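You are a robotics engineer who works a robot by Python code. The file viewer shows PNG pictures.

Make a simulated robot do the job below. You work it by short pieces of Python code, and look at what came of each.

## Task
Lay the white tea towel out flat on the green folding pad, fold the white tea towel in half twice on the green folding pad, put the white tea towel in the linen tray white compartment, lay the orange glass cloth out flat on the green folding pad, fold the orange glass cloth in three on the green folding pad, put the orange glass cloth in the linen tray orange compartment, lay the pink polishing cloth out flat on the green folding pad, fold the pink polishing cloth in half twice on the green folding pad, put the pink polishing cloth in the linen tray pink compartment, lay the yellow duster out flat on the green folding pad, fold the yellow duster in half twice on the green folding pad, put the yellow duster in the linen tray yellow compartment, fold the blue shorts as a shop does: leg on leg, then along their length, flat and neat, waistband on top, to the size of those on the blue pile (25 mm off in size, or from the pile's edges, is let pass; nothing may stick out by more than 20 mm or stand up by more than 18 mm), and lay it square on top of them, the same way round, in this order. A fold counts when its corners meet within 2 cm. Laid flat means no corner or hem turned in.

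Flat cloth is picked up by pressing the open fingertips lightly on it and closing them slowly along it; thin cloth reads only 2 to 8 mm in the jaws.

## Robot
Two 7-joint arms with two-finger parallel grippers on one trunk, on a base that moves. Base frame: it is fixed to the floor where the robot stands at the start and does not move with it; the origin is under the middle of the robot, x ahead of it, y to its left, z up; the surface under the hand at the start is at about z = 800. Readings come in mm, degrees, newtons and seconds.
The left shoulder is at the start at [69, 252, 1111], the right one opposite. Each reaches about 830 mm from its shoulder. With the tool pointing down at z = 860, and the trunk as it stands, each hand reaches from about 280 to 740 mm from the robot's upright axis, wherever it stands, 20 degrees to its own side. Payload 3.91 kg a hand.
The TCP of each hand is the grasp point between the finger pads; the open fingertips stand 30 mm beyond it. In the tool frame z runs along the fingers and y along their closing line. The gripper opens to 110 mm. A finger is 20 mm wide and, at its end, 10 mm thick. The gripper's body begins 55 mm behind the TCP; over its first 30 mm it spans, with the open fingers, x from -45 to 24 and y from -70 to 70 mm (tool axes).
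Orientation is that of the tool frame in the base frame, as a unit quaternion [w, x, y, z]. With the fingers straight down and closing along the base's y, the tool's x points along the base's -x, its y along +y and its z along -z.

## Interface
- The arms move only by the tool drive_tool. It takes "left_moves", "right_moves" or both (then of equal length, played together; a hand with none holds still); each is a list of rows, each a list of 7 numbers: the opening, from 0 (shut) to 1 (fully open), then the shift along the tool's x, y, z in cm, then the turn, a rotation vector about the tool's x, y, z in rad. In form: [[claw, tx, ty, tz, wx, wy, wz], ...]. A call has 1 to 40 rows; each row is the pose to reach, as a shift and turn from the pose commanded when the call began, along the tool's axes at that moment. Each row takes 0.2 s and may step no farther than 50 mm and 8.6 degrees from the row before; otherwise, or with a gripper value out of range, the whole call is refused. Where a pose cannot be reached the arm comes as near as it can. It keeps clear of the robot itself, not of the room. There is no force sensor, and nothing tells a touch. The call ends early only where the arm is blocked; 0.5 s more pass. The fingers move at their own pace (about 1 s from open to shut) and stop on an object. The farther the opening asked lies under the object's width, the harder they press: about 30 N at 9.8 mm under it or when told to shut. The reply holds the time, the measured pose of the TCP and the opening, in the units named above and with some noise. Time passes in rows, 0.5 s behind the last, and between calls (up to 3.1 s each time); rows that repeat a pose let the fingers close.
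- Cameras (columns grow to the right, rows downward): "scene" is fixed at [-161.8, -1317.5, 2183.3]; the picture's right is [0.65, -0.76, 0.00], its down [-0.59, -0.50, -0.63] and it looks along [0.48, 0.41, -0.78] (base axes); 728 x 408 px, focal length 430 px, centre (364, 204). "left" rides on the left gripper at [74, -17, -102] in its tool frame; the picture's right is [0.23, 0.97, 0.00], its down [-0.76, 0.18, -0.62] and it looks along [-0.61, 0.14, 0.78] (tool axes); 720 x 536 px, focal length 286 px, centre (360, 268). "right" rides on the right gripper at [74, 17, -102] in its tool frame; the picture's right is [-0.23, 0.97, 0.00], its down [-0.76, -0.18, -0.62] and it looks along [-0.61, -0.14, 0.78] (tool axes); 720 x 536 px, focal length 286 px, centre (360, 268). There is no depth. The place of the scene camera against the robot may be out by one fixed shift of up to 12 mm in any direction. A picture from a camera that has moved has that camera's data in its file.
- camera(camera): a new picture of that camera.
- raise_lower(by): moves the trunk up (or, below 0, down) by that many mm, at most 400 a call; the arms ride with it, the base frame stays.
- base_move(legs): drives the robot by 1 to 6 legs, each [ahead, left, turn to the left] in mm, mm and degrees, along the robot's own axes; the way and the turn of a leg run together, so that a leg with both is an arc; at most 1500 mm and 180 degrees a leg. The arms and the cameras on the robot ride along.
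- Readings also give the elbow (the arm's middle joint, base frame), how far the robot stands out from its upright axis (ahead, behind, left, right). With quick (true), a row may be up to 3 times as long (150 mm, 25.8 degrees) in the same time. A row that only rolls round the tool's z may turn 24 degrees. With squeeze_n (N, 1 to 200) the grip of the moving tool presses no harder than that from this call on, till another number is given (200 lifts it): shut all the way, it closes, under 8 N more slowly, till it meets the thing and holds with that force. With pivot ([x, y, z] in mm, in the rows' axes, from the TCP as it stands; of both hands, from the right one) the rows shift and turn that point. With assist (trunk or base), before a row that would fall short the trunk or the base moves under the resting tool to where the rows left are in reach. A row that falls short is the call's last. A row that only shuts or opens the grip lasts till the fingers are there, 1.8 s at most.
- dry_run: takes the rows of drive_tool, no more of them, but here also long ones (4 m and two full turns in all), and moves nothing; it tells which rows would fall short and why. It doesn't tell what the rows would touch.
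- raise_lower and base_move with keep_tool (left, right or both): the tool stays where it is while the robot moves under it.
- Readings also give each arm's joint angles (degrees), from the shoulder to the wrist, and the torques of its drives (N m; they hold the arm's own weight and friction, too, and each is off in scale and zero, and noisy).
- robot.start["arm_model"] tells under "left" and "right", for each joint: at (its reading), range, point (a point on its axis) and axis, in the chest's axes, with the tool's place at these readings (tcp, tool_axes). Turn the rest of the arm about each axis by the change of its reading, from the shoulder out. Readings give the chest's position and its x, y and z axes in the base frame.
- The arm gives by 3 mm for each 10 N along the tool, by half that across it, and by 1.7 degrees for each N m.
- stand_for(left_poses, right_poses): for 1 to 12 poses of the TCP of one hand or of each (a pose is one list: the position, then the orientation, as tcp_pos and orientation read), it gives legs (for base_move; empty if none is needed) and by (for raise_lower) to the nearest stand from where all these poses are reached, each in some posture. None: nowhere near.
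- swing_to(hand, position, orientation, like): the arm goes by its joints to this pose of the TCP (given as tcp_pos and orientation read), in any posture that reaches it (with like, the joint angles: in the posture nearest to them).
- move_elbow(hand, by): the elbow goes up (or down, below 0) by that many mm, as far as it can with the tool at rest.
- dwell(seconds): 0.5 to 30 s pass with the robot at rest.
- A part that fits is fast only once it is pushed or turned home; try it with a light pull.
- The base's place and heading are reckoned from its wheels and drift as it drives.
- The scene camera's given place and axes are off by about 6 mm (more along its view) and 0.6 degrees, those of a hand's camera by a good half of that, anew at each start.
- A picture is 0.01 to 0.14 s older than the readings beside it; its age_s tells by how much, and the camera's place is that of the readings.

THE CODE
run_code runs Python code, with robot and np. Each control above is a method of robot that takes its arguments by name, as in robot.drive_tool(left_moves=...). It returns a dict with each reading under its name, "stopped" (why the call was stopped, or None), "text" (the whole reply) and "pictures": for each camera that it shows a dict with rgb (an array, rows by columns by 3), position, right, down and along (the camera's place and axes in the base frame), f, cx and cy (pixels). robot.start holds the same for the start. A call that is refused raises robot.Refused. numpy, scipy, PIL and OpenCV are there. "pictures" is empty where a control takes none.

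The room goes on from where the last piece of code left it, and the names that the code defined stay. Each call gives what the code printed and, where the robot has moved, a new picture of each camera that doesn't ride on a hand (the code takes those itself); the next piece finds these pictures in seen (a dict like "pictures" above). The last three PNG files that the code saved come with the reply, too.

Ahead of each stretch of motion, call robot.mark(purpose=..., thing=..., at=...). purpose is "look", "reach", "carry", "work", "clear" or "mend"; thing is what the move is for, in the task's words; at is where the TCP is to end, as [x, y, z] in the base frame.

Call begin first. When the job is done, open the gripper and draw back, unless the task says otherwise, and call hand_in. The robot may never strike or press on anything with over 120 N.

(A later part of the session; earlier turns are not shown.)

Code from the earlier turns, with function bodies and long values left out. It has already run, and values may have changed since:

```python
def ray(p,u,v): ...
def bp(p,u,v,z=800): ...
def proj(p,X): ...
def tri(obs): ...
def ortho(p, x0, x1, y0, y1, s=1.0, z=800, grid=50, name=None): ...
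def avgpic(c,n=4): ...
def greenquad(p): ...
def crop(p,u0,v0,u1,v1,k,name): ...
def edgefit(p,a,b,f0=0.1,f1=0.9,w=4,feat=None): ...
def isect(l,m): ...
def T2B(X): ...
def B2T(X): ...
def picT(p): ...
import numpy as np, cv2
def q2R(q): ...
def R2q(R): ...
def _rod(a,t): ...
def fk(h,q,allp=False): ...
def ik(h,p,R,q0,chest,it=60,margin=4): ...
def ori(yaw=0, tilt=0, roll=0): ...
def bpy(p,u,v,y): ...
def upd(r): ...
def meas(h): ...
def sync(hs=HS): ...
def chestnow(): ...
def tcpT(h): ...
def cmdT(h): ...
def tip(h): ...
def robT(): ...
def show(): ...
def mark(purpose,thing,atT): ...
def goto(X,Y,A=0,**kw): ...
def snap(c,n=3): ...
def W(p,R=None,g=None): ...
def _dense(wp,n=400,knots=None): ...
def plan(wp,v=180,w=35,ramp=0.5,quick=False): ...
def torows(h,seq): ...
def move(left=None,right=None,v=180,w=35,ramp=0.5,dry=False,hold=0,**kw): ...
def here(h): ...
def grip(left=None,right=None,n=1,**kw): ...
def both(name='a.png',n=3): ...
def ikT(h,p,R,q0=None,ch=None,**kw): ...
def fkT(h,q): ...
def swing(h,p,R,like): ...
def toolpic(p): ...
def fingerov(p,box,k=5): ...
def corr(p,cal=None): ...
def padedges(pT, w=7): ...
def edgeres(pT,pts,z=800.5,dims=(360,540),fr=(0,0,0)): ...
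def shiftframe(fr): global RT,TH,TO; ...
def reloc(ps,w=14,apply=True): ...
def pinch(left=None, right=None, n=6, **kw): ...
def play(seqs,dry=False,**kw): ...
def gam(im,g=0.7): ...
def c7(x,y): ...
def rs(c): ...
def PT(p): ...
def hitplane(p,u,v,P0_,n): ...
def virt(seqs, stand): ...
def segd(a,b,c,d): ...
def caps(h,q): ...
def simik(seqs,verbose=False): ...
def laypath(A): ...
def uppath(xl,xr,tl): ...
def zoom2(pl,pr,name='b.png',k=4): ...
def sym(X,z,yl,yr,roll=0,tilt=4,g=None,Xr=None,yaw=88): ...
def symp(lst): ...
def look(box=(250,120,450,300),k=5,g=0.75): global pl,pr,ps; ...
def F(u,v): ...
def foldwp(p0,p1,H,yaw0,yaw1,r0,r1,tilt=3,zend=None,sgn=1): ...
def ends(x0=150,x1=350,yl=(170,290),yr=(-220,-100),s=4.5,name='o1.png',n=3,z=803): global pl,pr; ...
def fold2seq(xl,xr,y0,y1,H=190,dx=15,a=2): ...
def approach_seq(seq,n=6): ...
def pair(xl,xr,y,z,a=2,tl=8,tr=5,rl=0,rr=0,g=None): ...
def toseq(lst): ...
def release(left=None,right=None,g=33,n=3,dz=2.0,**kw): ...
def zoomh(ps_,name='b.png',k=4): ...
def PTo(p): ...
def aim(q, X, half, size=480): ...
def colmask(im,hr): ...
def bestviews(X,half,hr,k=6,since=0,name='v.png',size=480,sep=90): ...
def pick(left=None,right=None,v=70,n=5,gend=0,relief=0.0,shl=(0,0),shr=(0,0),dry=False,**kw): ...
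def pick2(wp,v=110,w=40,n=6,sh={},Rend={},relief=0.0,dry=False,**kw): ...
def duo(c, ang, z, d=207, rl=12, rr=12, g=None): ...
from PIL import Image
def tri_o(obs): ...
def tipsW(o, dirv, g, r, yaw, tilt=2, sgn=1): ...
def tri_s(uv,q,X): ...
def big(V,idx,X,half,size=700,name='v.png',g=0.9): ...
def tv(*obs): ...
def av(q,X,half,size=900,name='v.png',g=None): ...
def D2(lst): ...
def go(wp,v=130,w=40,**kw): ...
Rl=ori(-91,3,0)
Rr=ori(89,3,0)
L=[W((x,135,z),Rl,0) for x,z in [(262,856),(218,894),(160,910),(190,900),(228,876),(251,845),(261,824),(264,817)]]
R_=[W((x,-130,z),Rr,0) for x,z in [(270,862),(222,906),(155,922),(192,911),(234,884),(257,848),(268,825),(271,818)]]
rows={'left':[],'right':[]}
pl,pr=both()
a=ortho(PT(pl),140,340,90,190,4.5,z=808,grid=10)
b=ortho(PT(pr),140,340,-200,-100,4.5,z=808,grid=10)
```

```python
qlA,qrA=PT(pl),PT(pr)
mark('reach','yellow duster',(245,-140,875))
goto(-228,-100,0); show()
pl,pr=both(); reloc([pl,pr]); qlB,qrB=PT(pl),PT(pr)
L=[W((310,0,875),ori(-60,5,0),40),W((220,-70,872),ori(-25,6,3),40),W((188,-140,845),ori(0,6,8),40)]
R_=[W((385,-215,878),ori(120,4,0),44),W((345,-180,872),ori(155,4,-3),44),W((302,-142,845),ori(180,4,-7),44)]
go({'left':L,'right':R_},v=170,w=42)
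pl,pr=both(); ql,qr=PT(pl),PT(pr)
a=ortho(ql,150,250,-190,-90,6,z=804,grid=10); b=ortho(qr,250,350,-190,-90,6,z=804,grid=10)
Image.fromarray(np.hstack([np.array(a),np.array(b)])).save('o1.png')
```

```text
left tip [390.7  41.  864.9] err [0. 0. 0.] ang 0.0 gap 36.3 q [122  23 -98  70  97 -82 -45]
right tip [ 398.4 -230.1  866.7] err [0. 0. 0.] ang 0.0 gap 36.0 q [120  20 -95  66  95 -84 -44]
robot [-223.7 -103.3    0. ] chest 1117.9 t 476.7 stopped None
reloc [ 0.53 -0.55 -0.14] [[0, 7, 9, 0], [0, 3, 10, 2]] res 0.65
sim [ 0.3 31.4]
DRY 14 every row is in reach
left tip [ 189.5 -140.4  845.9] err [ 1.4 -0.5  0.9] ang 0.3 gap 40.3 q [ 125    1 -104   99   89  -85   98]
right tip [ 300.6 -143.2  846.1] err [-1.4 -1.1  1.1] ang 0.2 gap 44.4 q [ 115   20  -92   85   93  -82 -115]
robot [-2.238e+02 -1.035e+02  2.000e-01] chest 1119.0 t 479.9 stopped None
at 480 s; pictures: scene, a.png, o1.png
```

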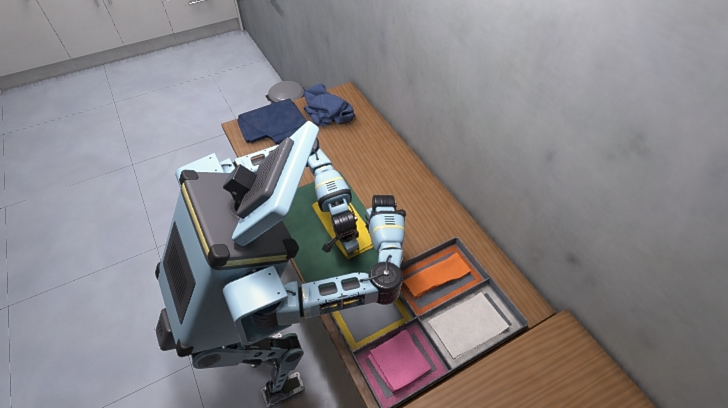

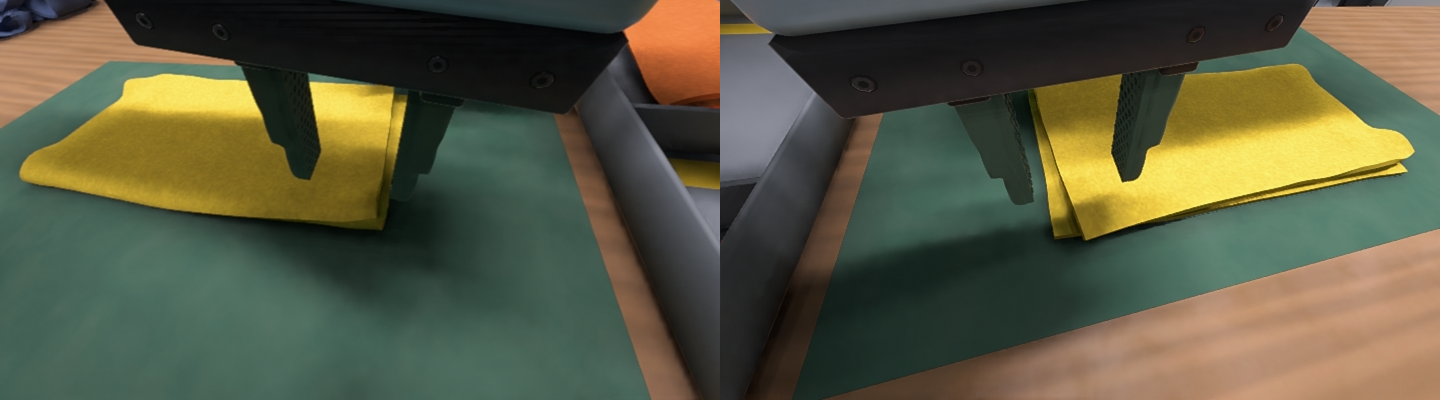

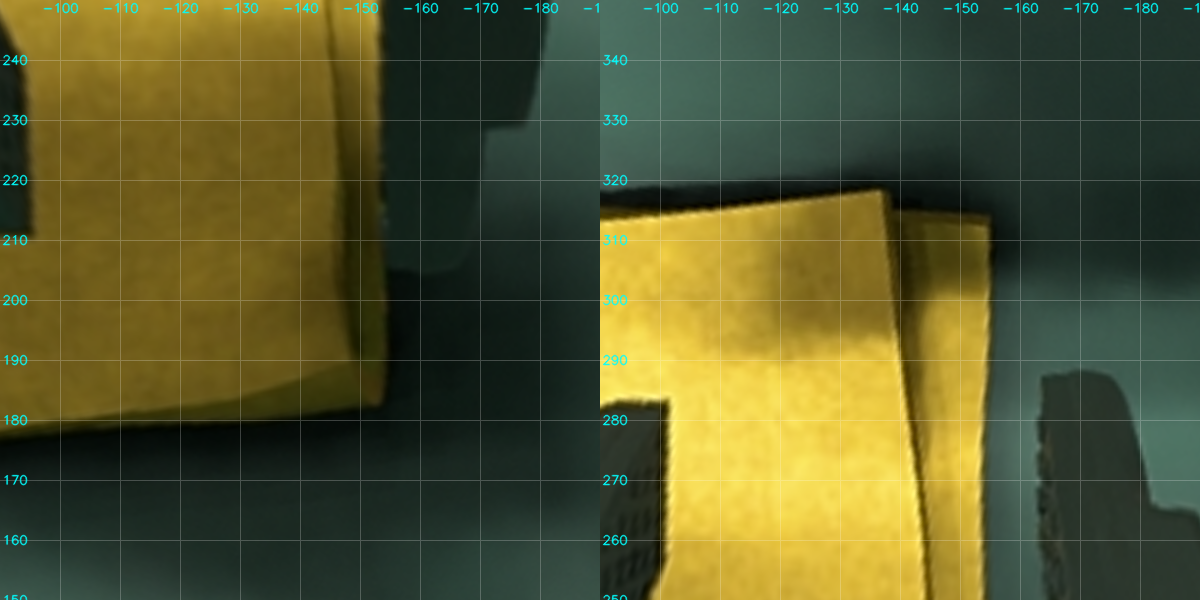

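```python
print('R top',tri_o([(qrA,(321.5,-136,808)),(qr,(318.3,-137.3,804))]))
print('R bot',tri_o([(qrA,(313,-154.5,808)),(qr,(312.5,-155,804))]))
print(qr['position'],ql['position'])
a=ortho(qlB,280,340,110,180,9,z=808,grid=10,name='o1.png'); print(qlB['position'])
b=ortho(qr,280,340,110,180,9,z=808,grid=10,name='o2.png')
v=av(qr,(310,145,808),40,700,'v.png')
```

```text
R top (array([ 321.01919106, -138.27639258,  811.75896044]), [array([-0.6, -0.9]), array([-1. ,  0.8])])
R bot (array([ 313.37074702, -154.69908746,  806.72253061]), [array([-0.6, -0.9]), array([-0.9,  0.7])])
[ 382.91086841 -172.33228158  969.31473831] [ 102.26401787 -177.99258445  965.76257096]
[372.84077459 124.30414354 992.93799157]
at 480 s; pictures: o1.png, o2.png, v.png
```

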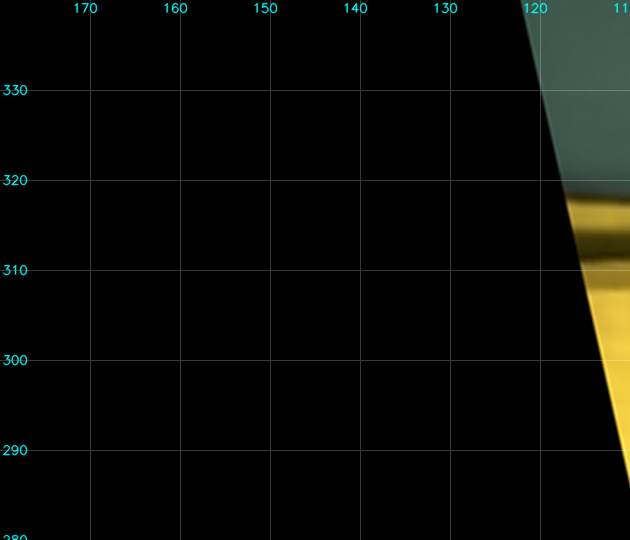

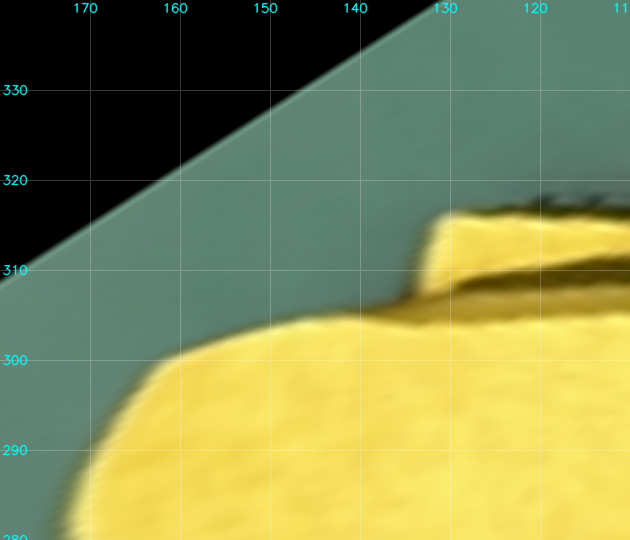

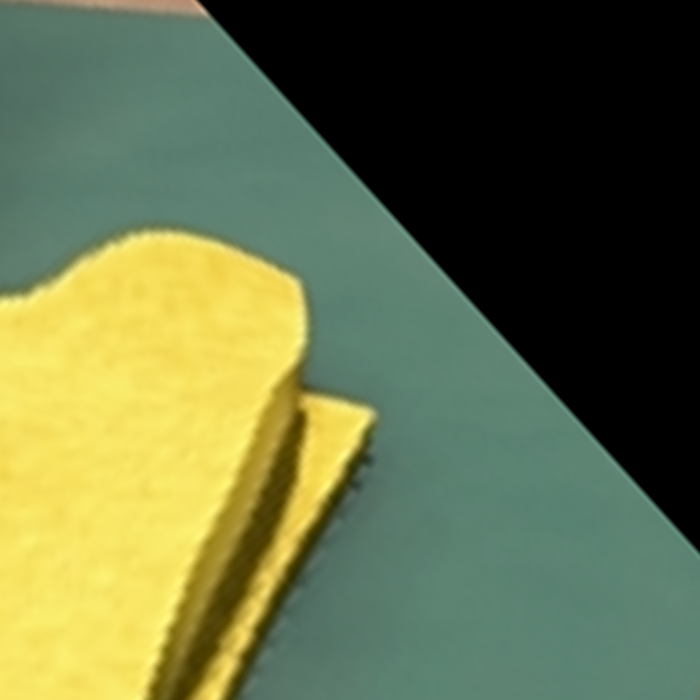

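```python
def scoop(o,dv,yaw,sgn,g0,r0,r1,tilt,zo0,zo1,slide,gend=4,n=7):
    # rows for a scooping pinch; the inner fingertip slides by 'slide' toward the outer one
    o=np.array(o,float); dv=np.array(dv,float); inner0=o+dv*g0*np.cos(np.radians(r0))
    rows=[]
    for i in range(n+2):
        f=min(1,i/n); g=g0+(gend-g0)*f; r=r0+(r1-r0)*f**1.6; zo=zo0+(zo1-zo0)*f**2.5
        oo=inner0-dv*slide*f-dv*g*np.cos(np.radians(r))
        p,R=tipsW((oo[0],oo[1],zo),dv,g,r,yaw,tilt,sgn)
        rows.append((p,R,g if i<n else 0))
    return rows
rl=scoop((192,-163),(0,1),0,1,40,7,18,7,801.6,804,7)
rr=scoop((300,-163),(0,1),180,-1,44,6.5,18,5,801.6,804,7)
for a in rr: print(np.round(a[0],1),round(a[2],1))
mark('reach','yellow duster',(246,-135,835))
s=plan({'left':[W(rl[0][0]+[0,0,15],rl[0][1],40),W(*rl[0])],'right':[W(rr[0][0]+[0,0,15],rr[0][1],44),W(*rr[0])]},70,40)
s={'left':s['left']+rl[1:],'right':s['right']+rr[1:]}
print(simik(s)); r=play(s,dry=True); assert 'every row' in r['text']
play(s); show()
mark('work','yellow duster',(246,-112,870))
Rl=ori(0,7,12); Rr=ori(180,5,-12)
go({'left':[W((192,-127,818),ori(0,7,16),0),W((192,-116,840),Rl,0)],'right':[W((300,-123,818),ori(180,5,-16),0),W((300,-112,840),Rr,0)]},v=70)
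pl,pr=both(); zoomh([pl,pr])
```

```text
[ 300.  -141.1  804.1] 44.0
[ 300.  -139.3  804. ] 38.3
[ 300.  -137.4  804. ] 32.6
[ 300.  -135.5  804.1] 26.9
[ 300.  -133.7  804.2] 21.1
[ 300.  -131.8  804.4] 15.4
[ 300.  -130.   804.5] 9.7
[ 300.  -128.2  804.6] 0
[ 300.  -128.2  804.6] 0
(np.float64(0.293495832870103), np.float64(26.45815231261021))
DRY 14 every row is in reach
left tip [ 193.2 -133.5  806.2] err [ 1.2 -1.3  1.6] ang 0.3 gap 3.8 q [ 122   -5 -109   92   88  -89   98]
right tip [ 300.9 -127.5  807.7] err [0.9 0.6 3.1] ang 0.2 gap 7.1 q [ 108   23  -90   85   94  -71 -119]
robot [-2.237e+02 -1.035e+02  2.000e-01] chest 1117.0 t 483.3 stopped None
sim [ 0.3 26.5]
DRY 6 every row is in reach
left tip [ 193.  -115.3  841.2] err [1.1 0.4 1.2] ang 0.5 gap 3.7 q [ 125    2 -105  100   88  -88   99]
right tip [ 298.5 -112.4  839. ] err [-1.4 -0.3 -1. ] ang 0.3 gap 4.1 q [ 113   18  -90   83   94  -78 -115]
robot [-2.237e+02 -1.035e+02  2.000e-01] chest 1117.0 t 485.1 stopped None
at 485 s; pictures: scene, a.png, b.png
```

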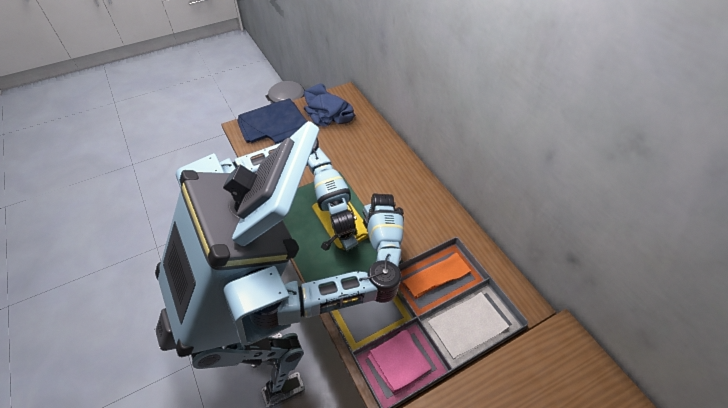

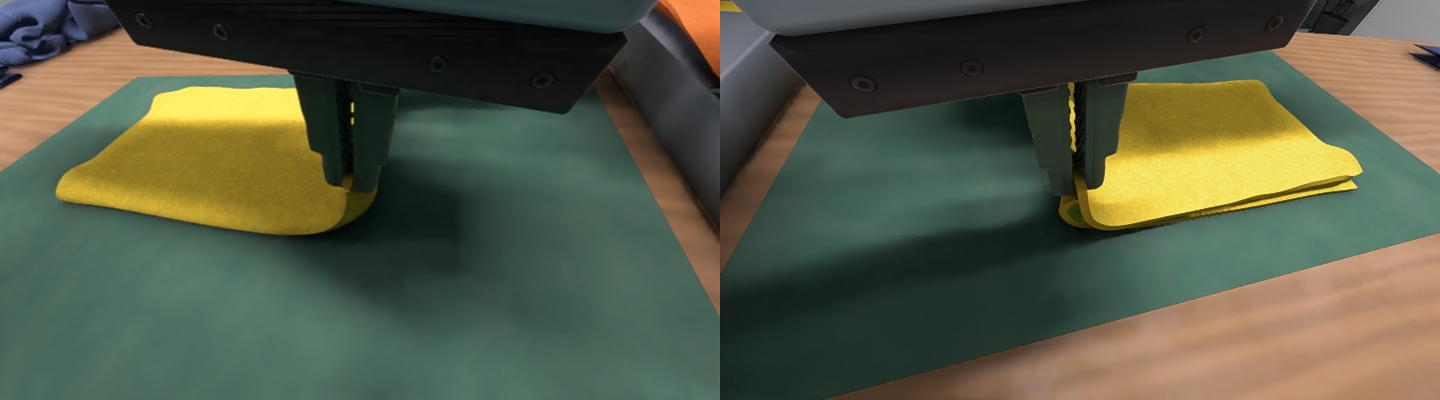

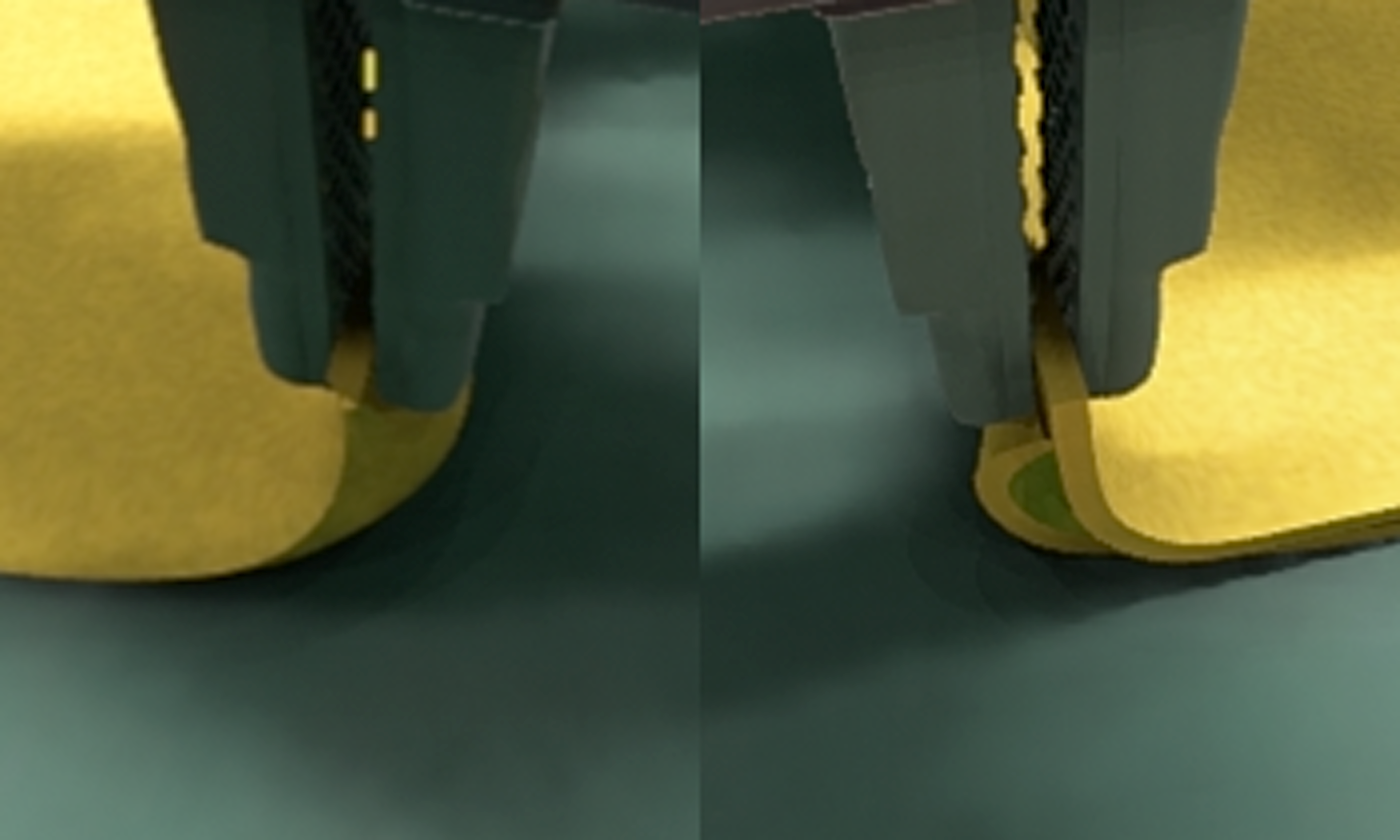

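```python
qrP=qr; pr=snap('right',6); qr=PT(pr)
a=ortho(qrP,280,340,-170,180,4,z=806,grid=10); b=ortho(qr,280,340,-170,180,4,z=806,grid=10)
Image.fromarray(gam(np.vstack([a,b]),0.8)).save('o1.png'); print(qrP['position'],qr['position'])
v=av(qr,(312,-112,825),45,800,'v.png',0.7)
```

```text
[ 382.91086841 -172.33228158  969.31473831] [ 386.29013211 -153.84032859  959.82162154]
at 485 s; pictures: o1.png, v.png
```

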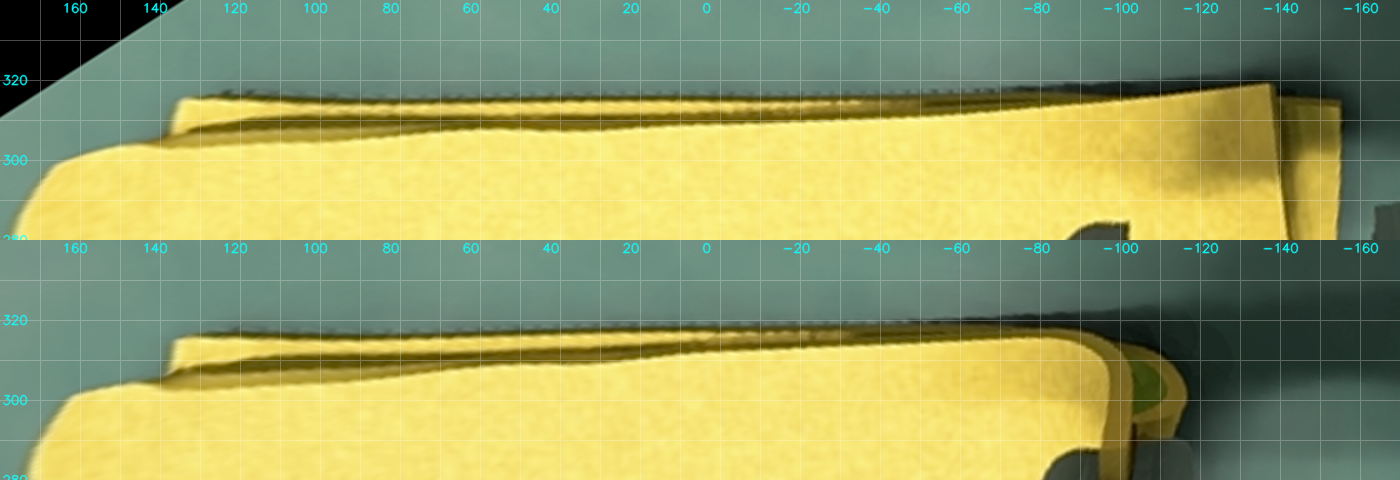

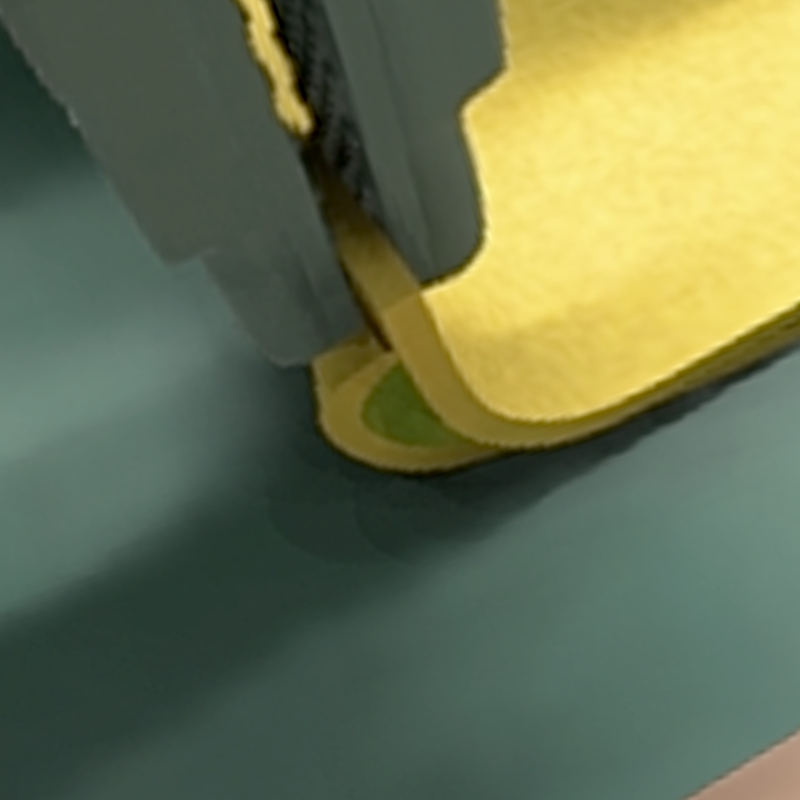

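```python
mark('work','yellow duster',(246,75,912))
go({'left':[W((191,-94,866),ori(0,7,6),0),W((190,-74,884),ori(0,7,0),0)],'right':[W((299,-92,866),ori(180,5,-6),0),W((298,-72,884),ori(180,5,0),0)]},v=120)
x,y,_=robT(); goto(x,y+150,0)
pl,pr=both(); reloc([pl,pr]); show(); ql,qr=PT(pl),PT(pr)
a=ortho(ql,150,350,-40,190,3.5,z=808,grid=20,name='o1.png')
b=ortho(qr,150,350,-40,190,3.5,z=808,grid=20,name='o2.png'); print(ql['position'],qr['position'])
```

```text
sim [ 0.3 31.3]
DRY 6 every row is in reach
left tip [191.7 -73.6 885.1] err [1.7 0.3 1.1] ang 0.2 gap 3.6 q [ 128   19 -100  115   88  -81   96]
right tip [297.3 -72.  885. ] err [-0.6 -0.1  1. ] ang 0.3 gap 4.1 q [ 121    4  -93   72   97  -90 -112]
robot [-2.238e+02 -1.035e+02  2.000e-01] chest 1115.6 t 486.6 stopped None
reloc [-0.37  1.98  0.09] [[22, 19, 0, 0], [22, 12, 4, 2]] res 0.63
left tip [189.9  77.1 886.5] err [0. 0. 0.] ang 0.0 gap 3.6 q [ 128   19 -100  115   88  -81   96]
right tip [296.6  78.  885.1] err [0. 0. 0.] ang 0.0 gap 4.1 q [ 120    4  -93   72   97  -90 -112]
robot [-229.6   47.5   -0. ] chest 1115.6 t 488.7 stopped None
[  99.71589693   56.83196481 1008.44313895] [ 383.86237991   62.5429782  1009.8131081 ]
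at 489 s; pictures: scene, a.png, o1.png, o2.png
```

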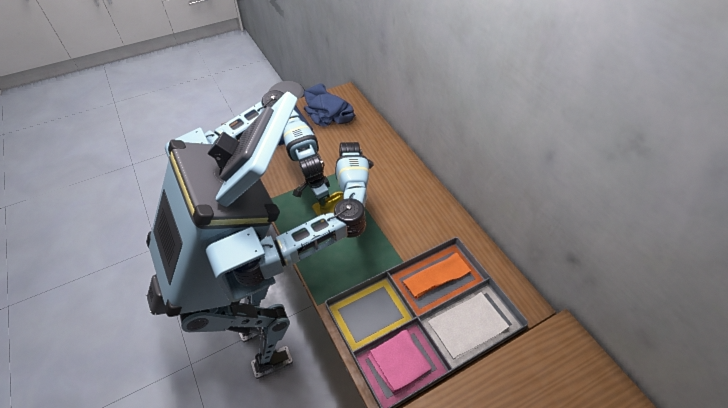

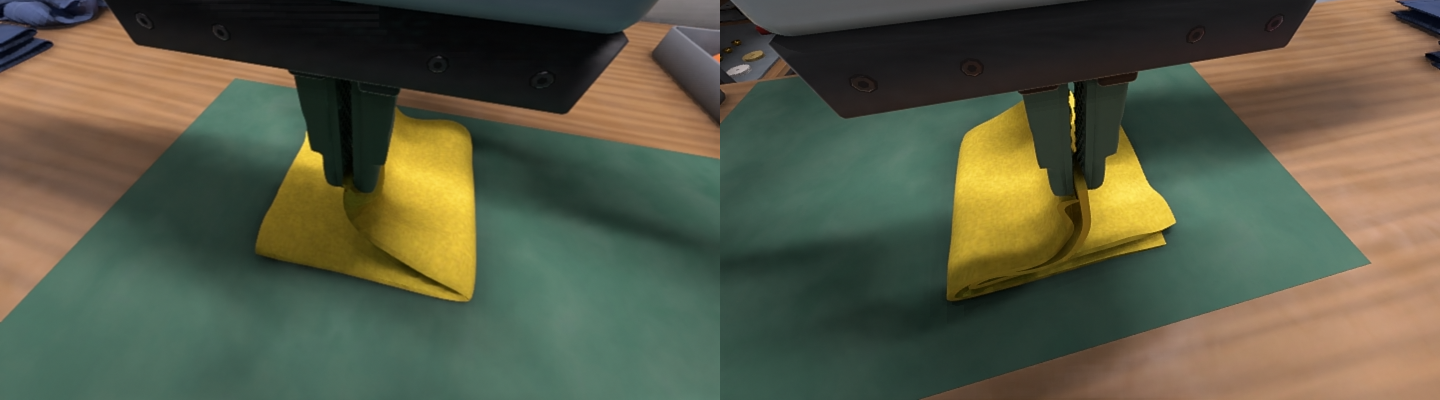

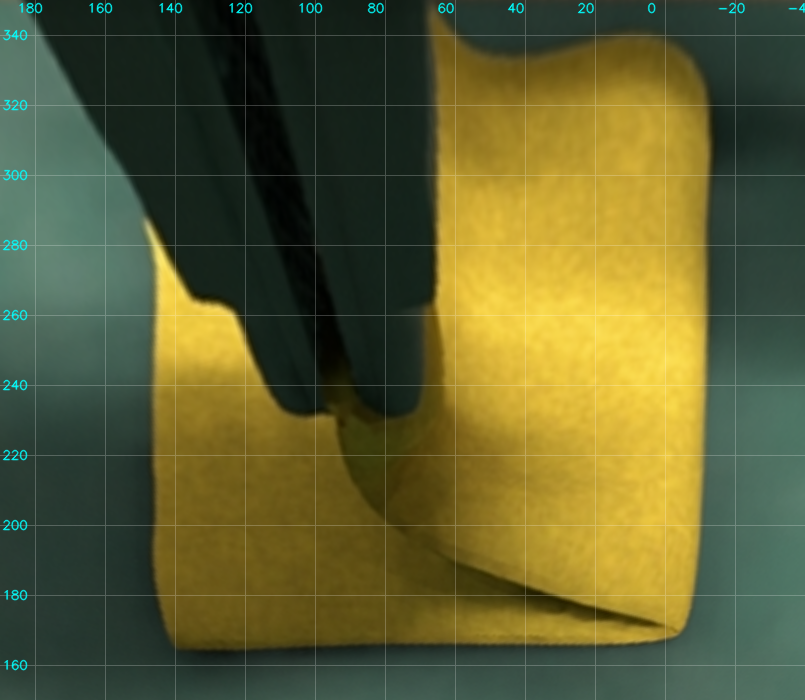

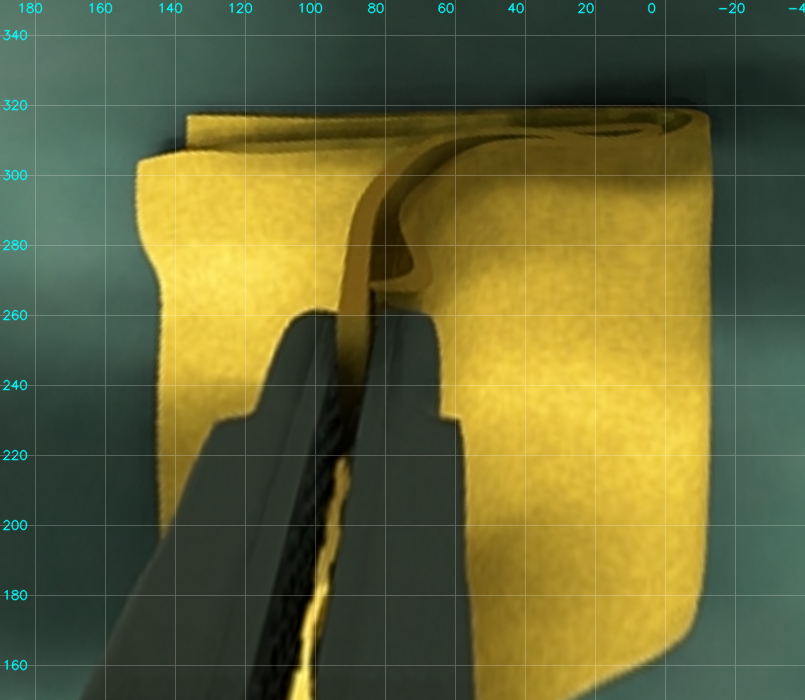

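```python
mark('work','yellow duster',(239,122,854))
rl,rr=-10,6
L=[W((188,100,868),ori(0,7,rl*.4)),W((186,117,843),ori(0,7,rl*.8)),W((185,124,825),ori(0,7,rl))]
R_=[W((296,99,868),ori(180,5,rr*.4)),W((294.5,115,843),ori(180,5,rr*.8)),W((293.5,121,825),ori(180,5,rr))]
go({'left':L,'right':R_},v=90)
pl,pr=both(); zoomh([pl,pr]); ql,qr=PT(pl),PT(pr)
a=ortho(ql,150,230,-30,180,6,z=812,grid=20); b=ortho(qr,260,340,-30,180,6,z=812,grid=20)
Image.fromarray(gam(np.vstack([b,a]),0.8)).save('o1.png'); print(ql['position'],qr['position'])
```

```text
sim [ 0.3 32.1]
DRY 8 every row is in reach
left tip [185.  124.7 824.5] err [ 0.   0.7 -0.5] ang 0.1 gap 3.4 q [ 119   34 -103  124   75  -69   92]
right tip [293.3 122.1 825.6] err [-0.3  1.1  0.6] ang 0.2 gap 4.2 q [ 116   -8  -97   58   92  -90 -114]
robot [-229.6   48.    -0. ] chest 1115.8 t 490.6 stopped None
[ 94.7058436  128.77690381 948.83602255] [379.74935631 121.53383448 951.35114379]
at 491 s; pictures: scene, a.png, b.png, o1.png
```

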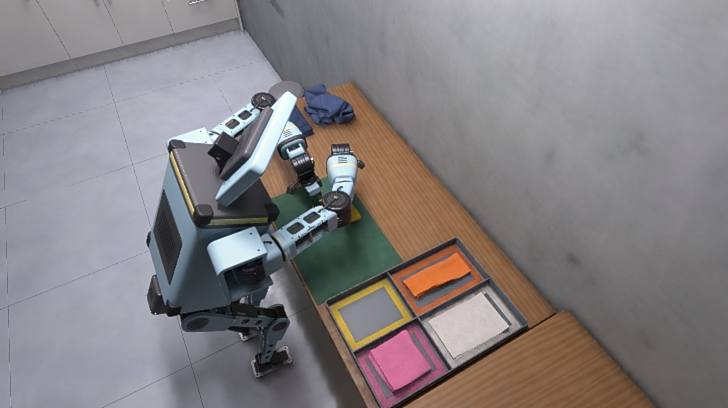

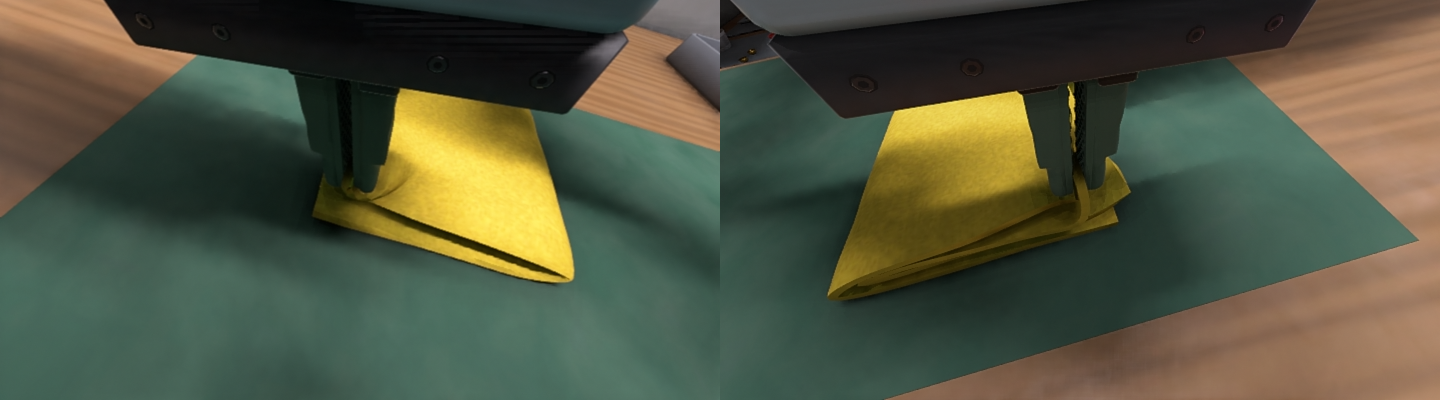

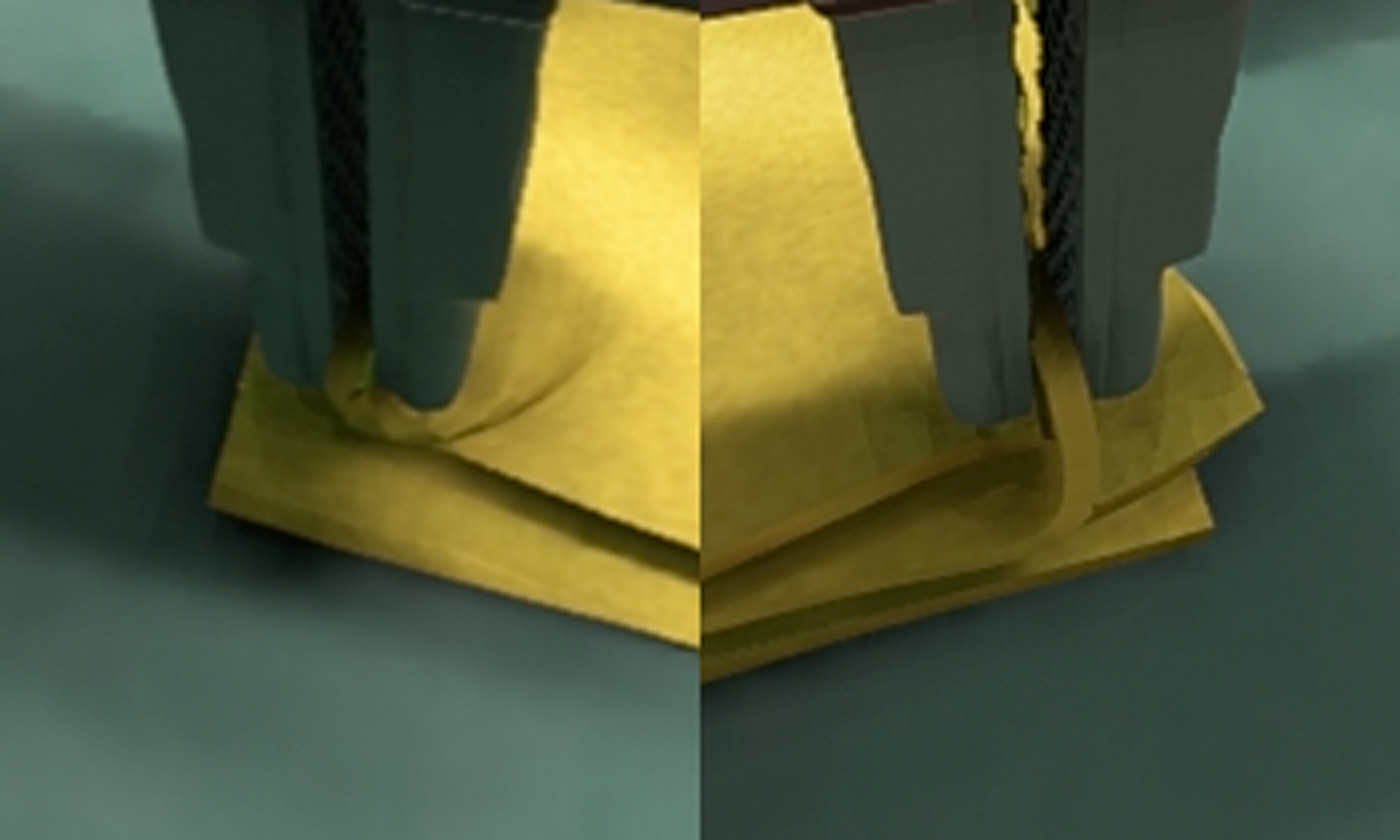

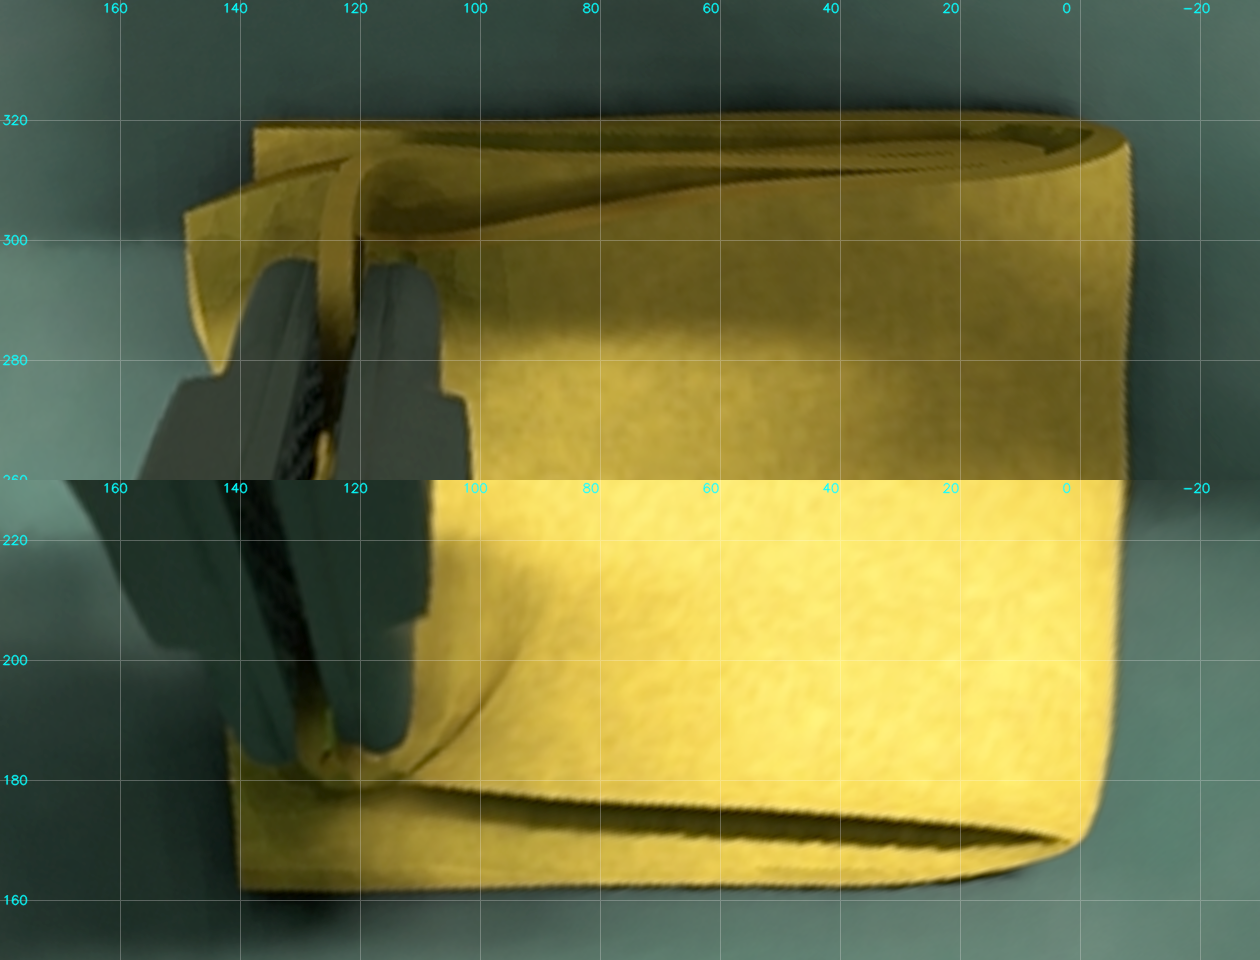

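```python
mark('clear','yellow duster',(240,135,905))
Rl=ori(0,7,-10); Rr=ori(180,5,6)
rows={'left':[],'right':[]}
for dy,z,g in [(2,824,0),(6,824,18),(12,825,30),(18,826,36)]:
    rows['left'].append((np.array([184,124+dy,z],float),Rl,g)); rows['right'].append((np.array([293.5,121+dy,z],float),Rr,g))
play(rows)
go({'left':[W((184,142,845),ori(0,7,-7),36),W((182,120,875),ori(0,7,0),44)],'right':[W((294,139,845),ori(180,5,3),36),W((298,120,875),ori(180,5,0),44)]},v=110)
pl,pr=both(); zoomh([pl,pr]); ql,qr=PT(pl),PT(pr)
a=ortho(ql,150,340,-30,180,4,z=818,grid=20,name='o1.png'); b=ortho(qr,280,340,-30,180,6,z=818,grid=10)
Image.fromarray(gam(b,0.8)).save('o2.png'); print(ql['position'],qr['position'])
```

```text
sim [ 0.3 34.9]
DRY 6 every row is in reach
left tip [181.3 120.6 874.7] err [-0.9  0.8 -0.3] ang 0.4 gap 44.3 q [ 127   27 -101  122   85  -80   96]
right tip [296.9 120.9 872.5] err [-1.1  1.  -2.5] ang 0.3 gap 43.9 q [ 119   -4  -93   64   96  -89 -113]
robot [-229.6   48.    -0. ] chest 1116.8 t 493.6 stopped None
[ 90.65730039 102.04307238 995.76993187] [383.84806827 106.68835097 998.30880459]
at 494 s; pictures: scene, b.png, o1.png, o2.png
```

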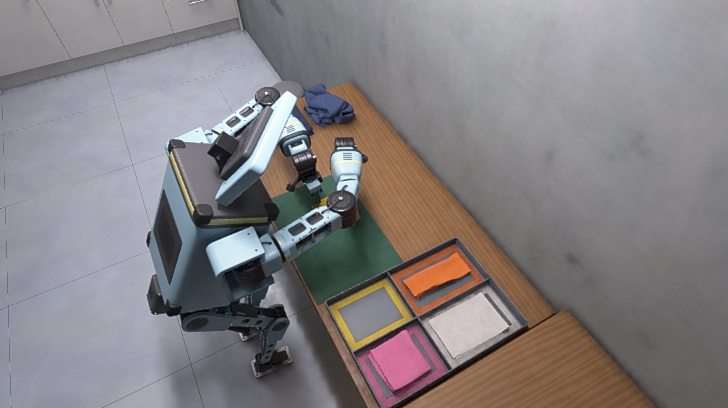

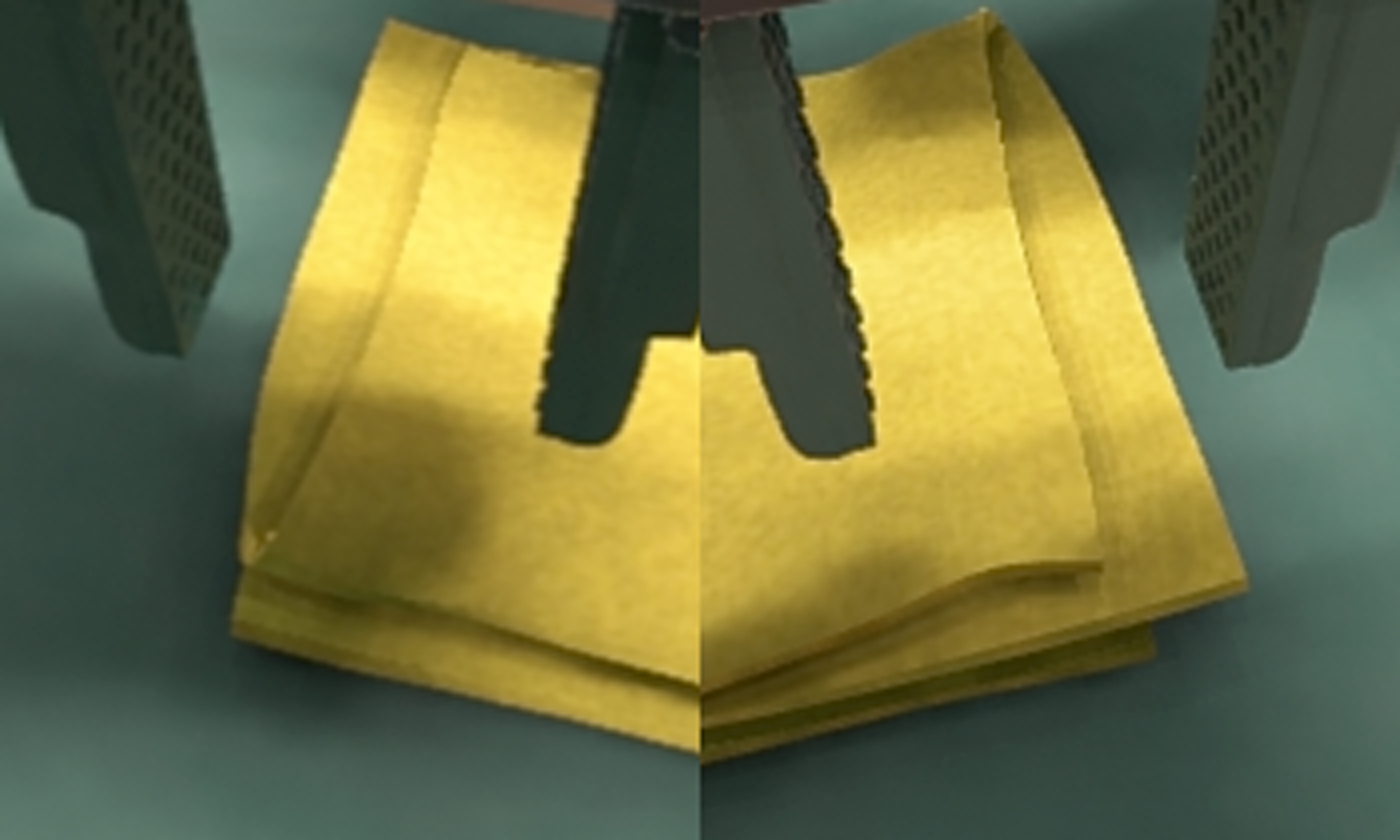

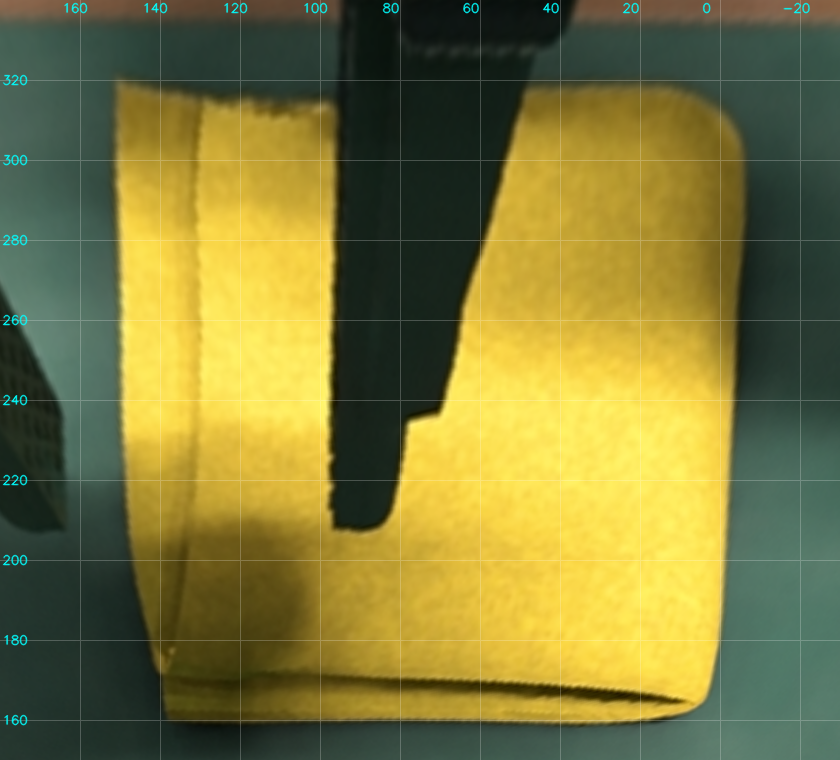

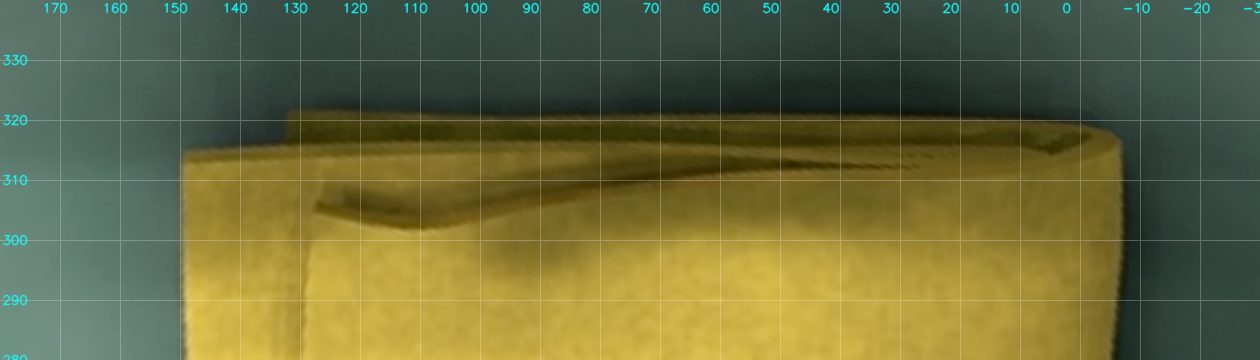

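```python
print('iu',tri_o([(ql,(320,151,818)),(qr,(313,149.5,818))])[0],'t',tri_o([(ql,(316,129,818)),(qr,(305,127.3,818))])[0])
mark('mend','yellow duster',(296,120,850))
Rr=ori(180,3,-4)
s=plan({'right':[W((296,121,838),Rr,34),W((296,121,820.3),Rr,34)]},70,40)
s['right']+= [(np.array([296,121-0.26*(34-max(g,3)),820.3+(0 if g>12 else 0.8)]),Rr,g) for g in [28,22,16,10,4,0,0]]
print(simik(s)); r=play(s,dry=True); assert 'every row' in r['text']
play(s); show()
go({'right':[W((296,116,833),Rr,0),W((298,125,837),ori(180,3,0),0)]},v=40)
pl,pr=both(); zoomh([pl,pr]); ql,qr=PT(pl),PT(pr)
b=ortho(qr,280,340,-30,180,6,z=818,grid=10); Image.fromarray(gam(b,0.8)).save('o2.png')
```

```text
iu [314.54993643 149.21263445 822.07332483] t [307.77164759 127.30889759 824.40668303]
(np.float64(0.26330969499940676), np.float64(39.16328399209016))
DRY 14 every row is in reach
left tip [181.3 120.6 874.5] err [-0.9  0.8 -0.5] ang 0.4 gap 44.3 q [ 127   27 -101  122   85  -80   96]
right tip [295.2 113.5 820.3] err [-0.8  0.6 -0.8] ang 0.0 gap 3.0 q [ 114    1  -94   70   91  -81 -111]
robot [-229.6   48.    -0. ] chest 1116.8 t 496.7 stopped None
sim [ 0.2 33.6]
DRY 6 every row is in reach
left tip [181.2 120.7 874.5] err [-0.9  0.9 -0.5] ang 0.4 gap 44.3 q [ 127   27 -101  122   85  -80   96]
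right tip [297.9 125.2 835.4] err [-0.1  0.3 -1.6] ang 0.1 gap 3.0 q [ 116   -4  -95   64   91  -86 -112]
robot [-229.6   48.    -0. ] chest 1116.8 t 498.4 stopped None
at 498 s; pictures: scene, a.png, b.png, o2.png
```

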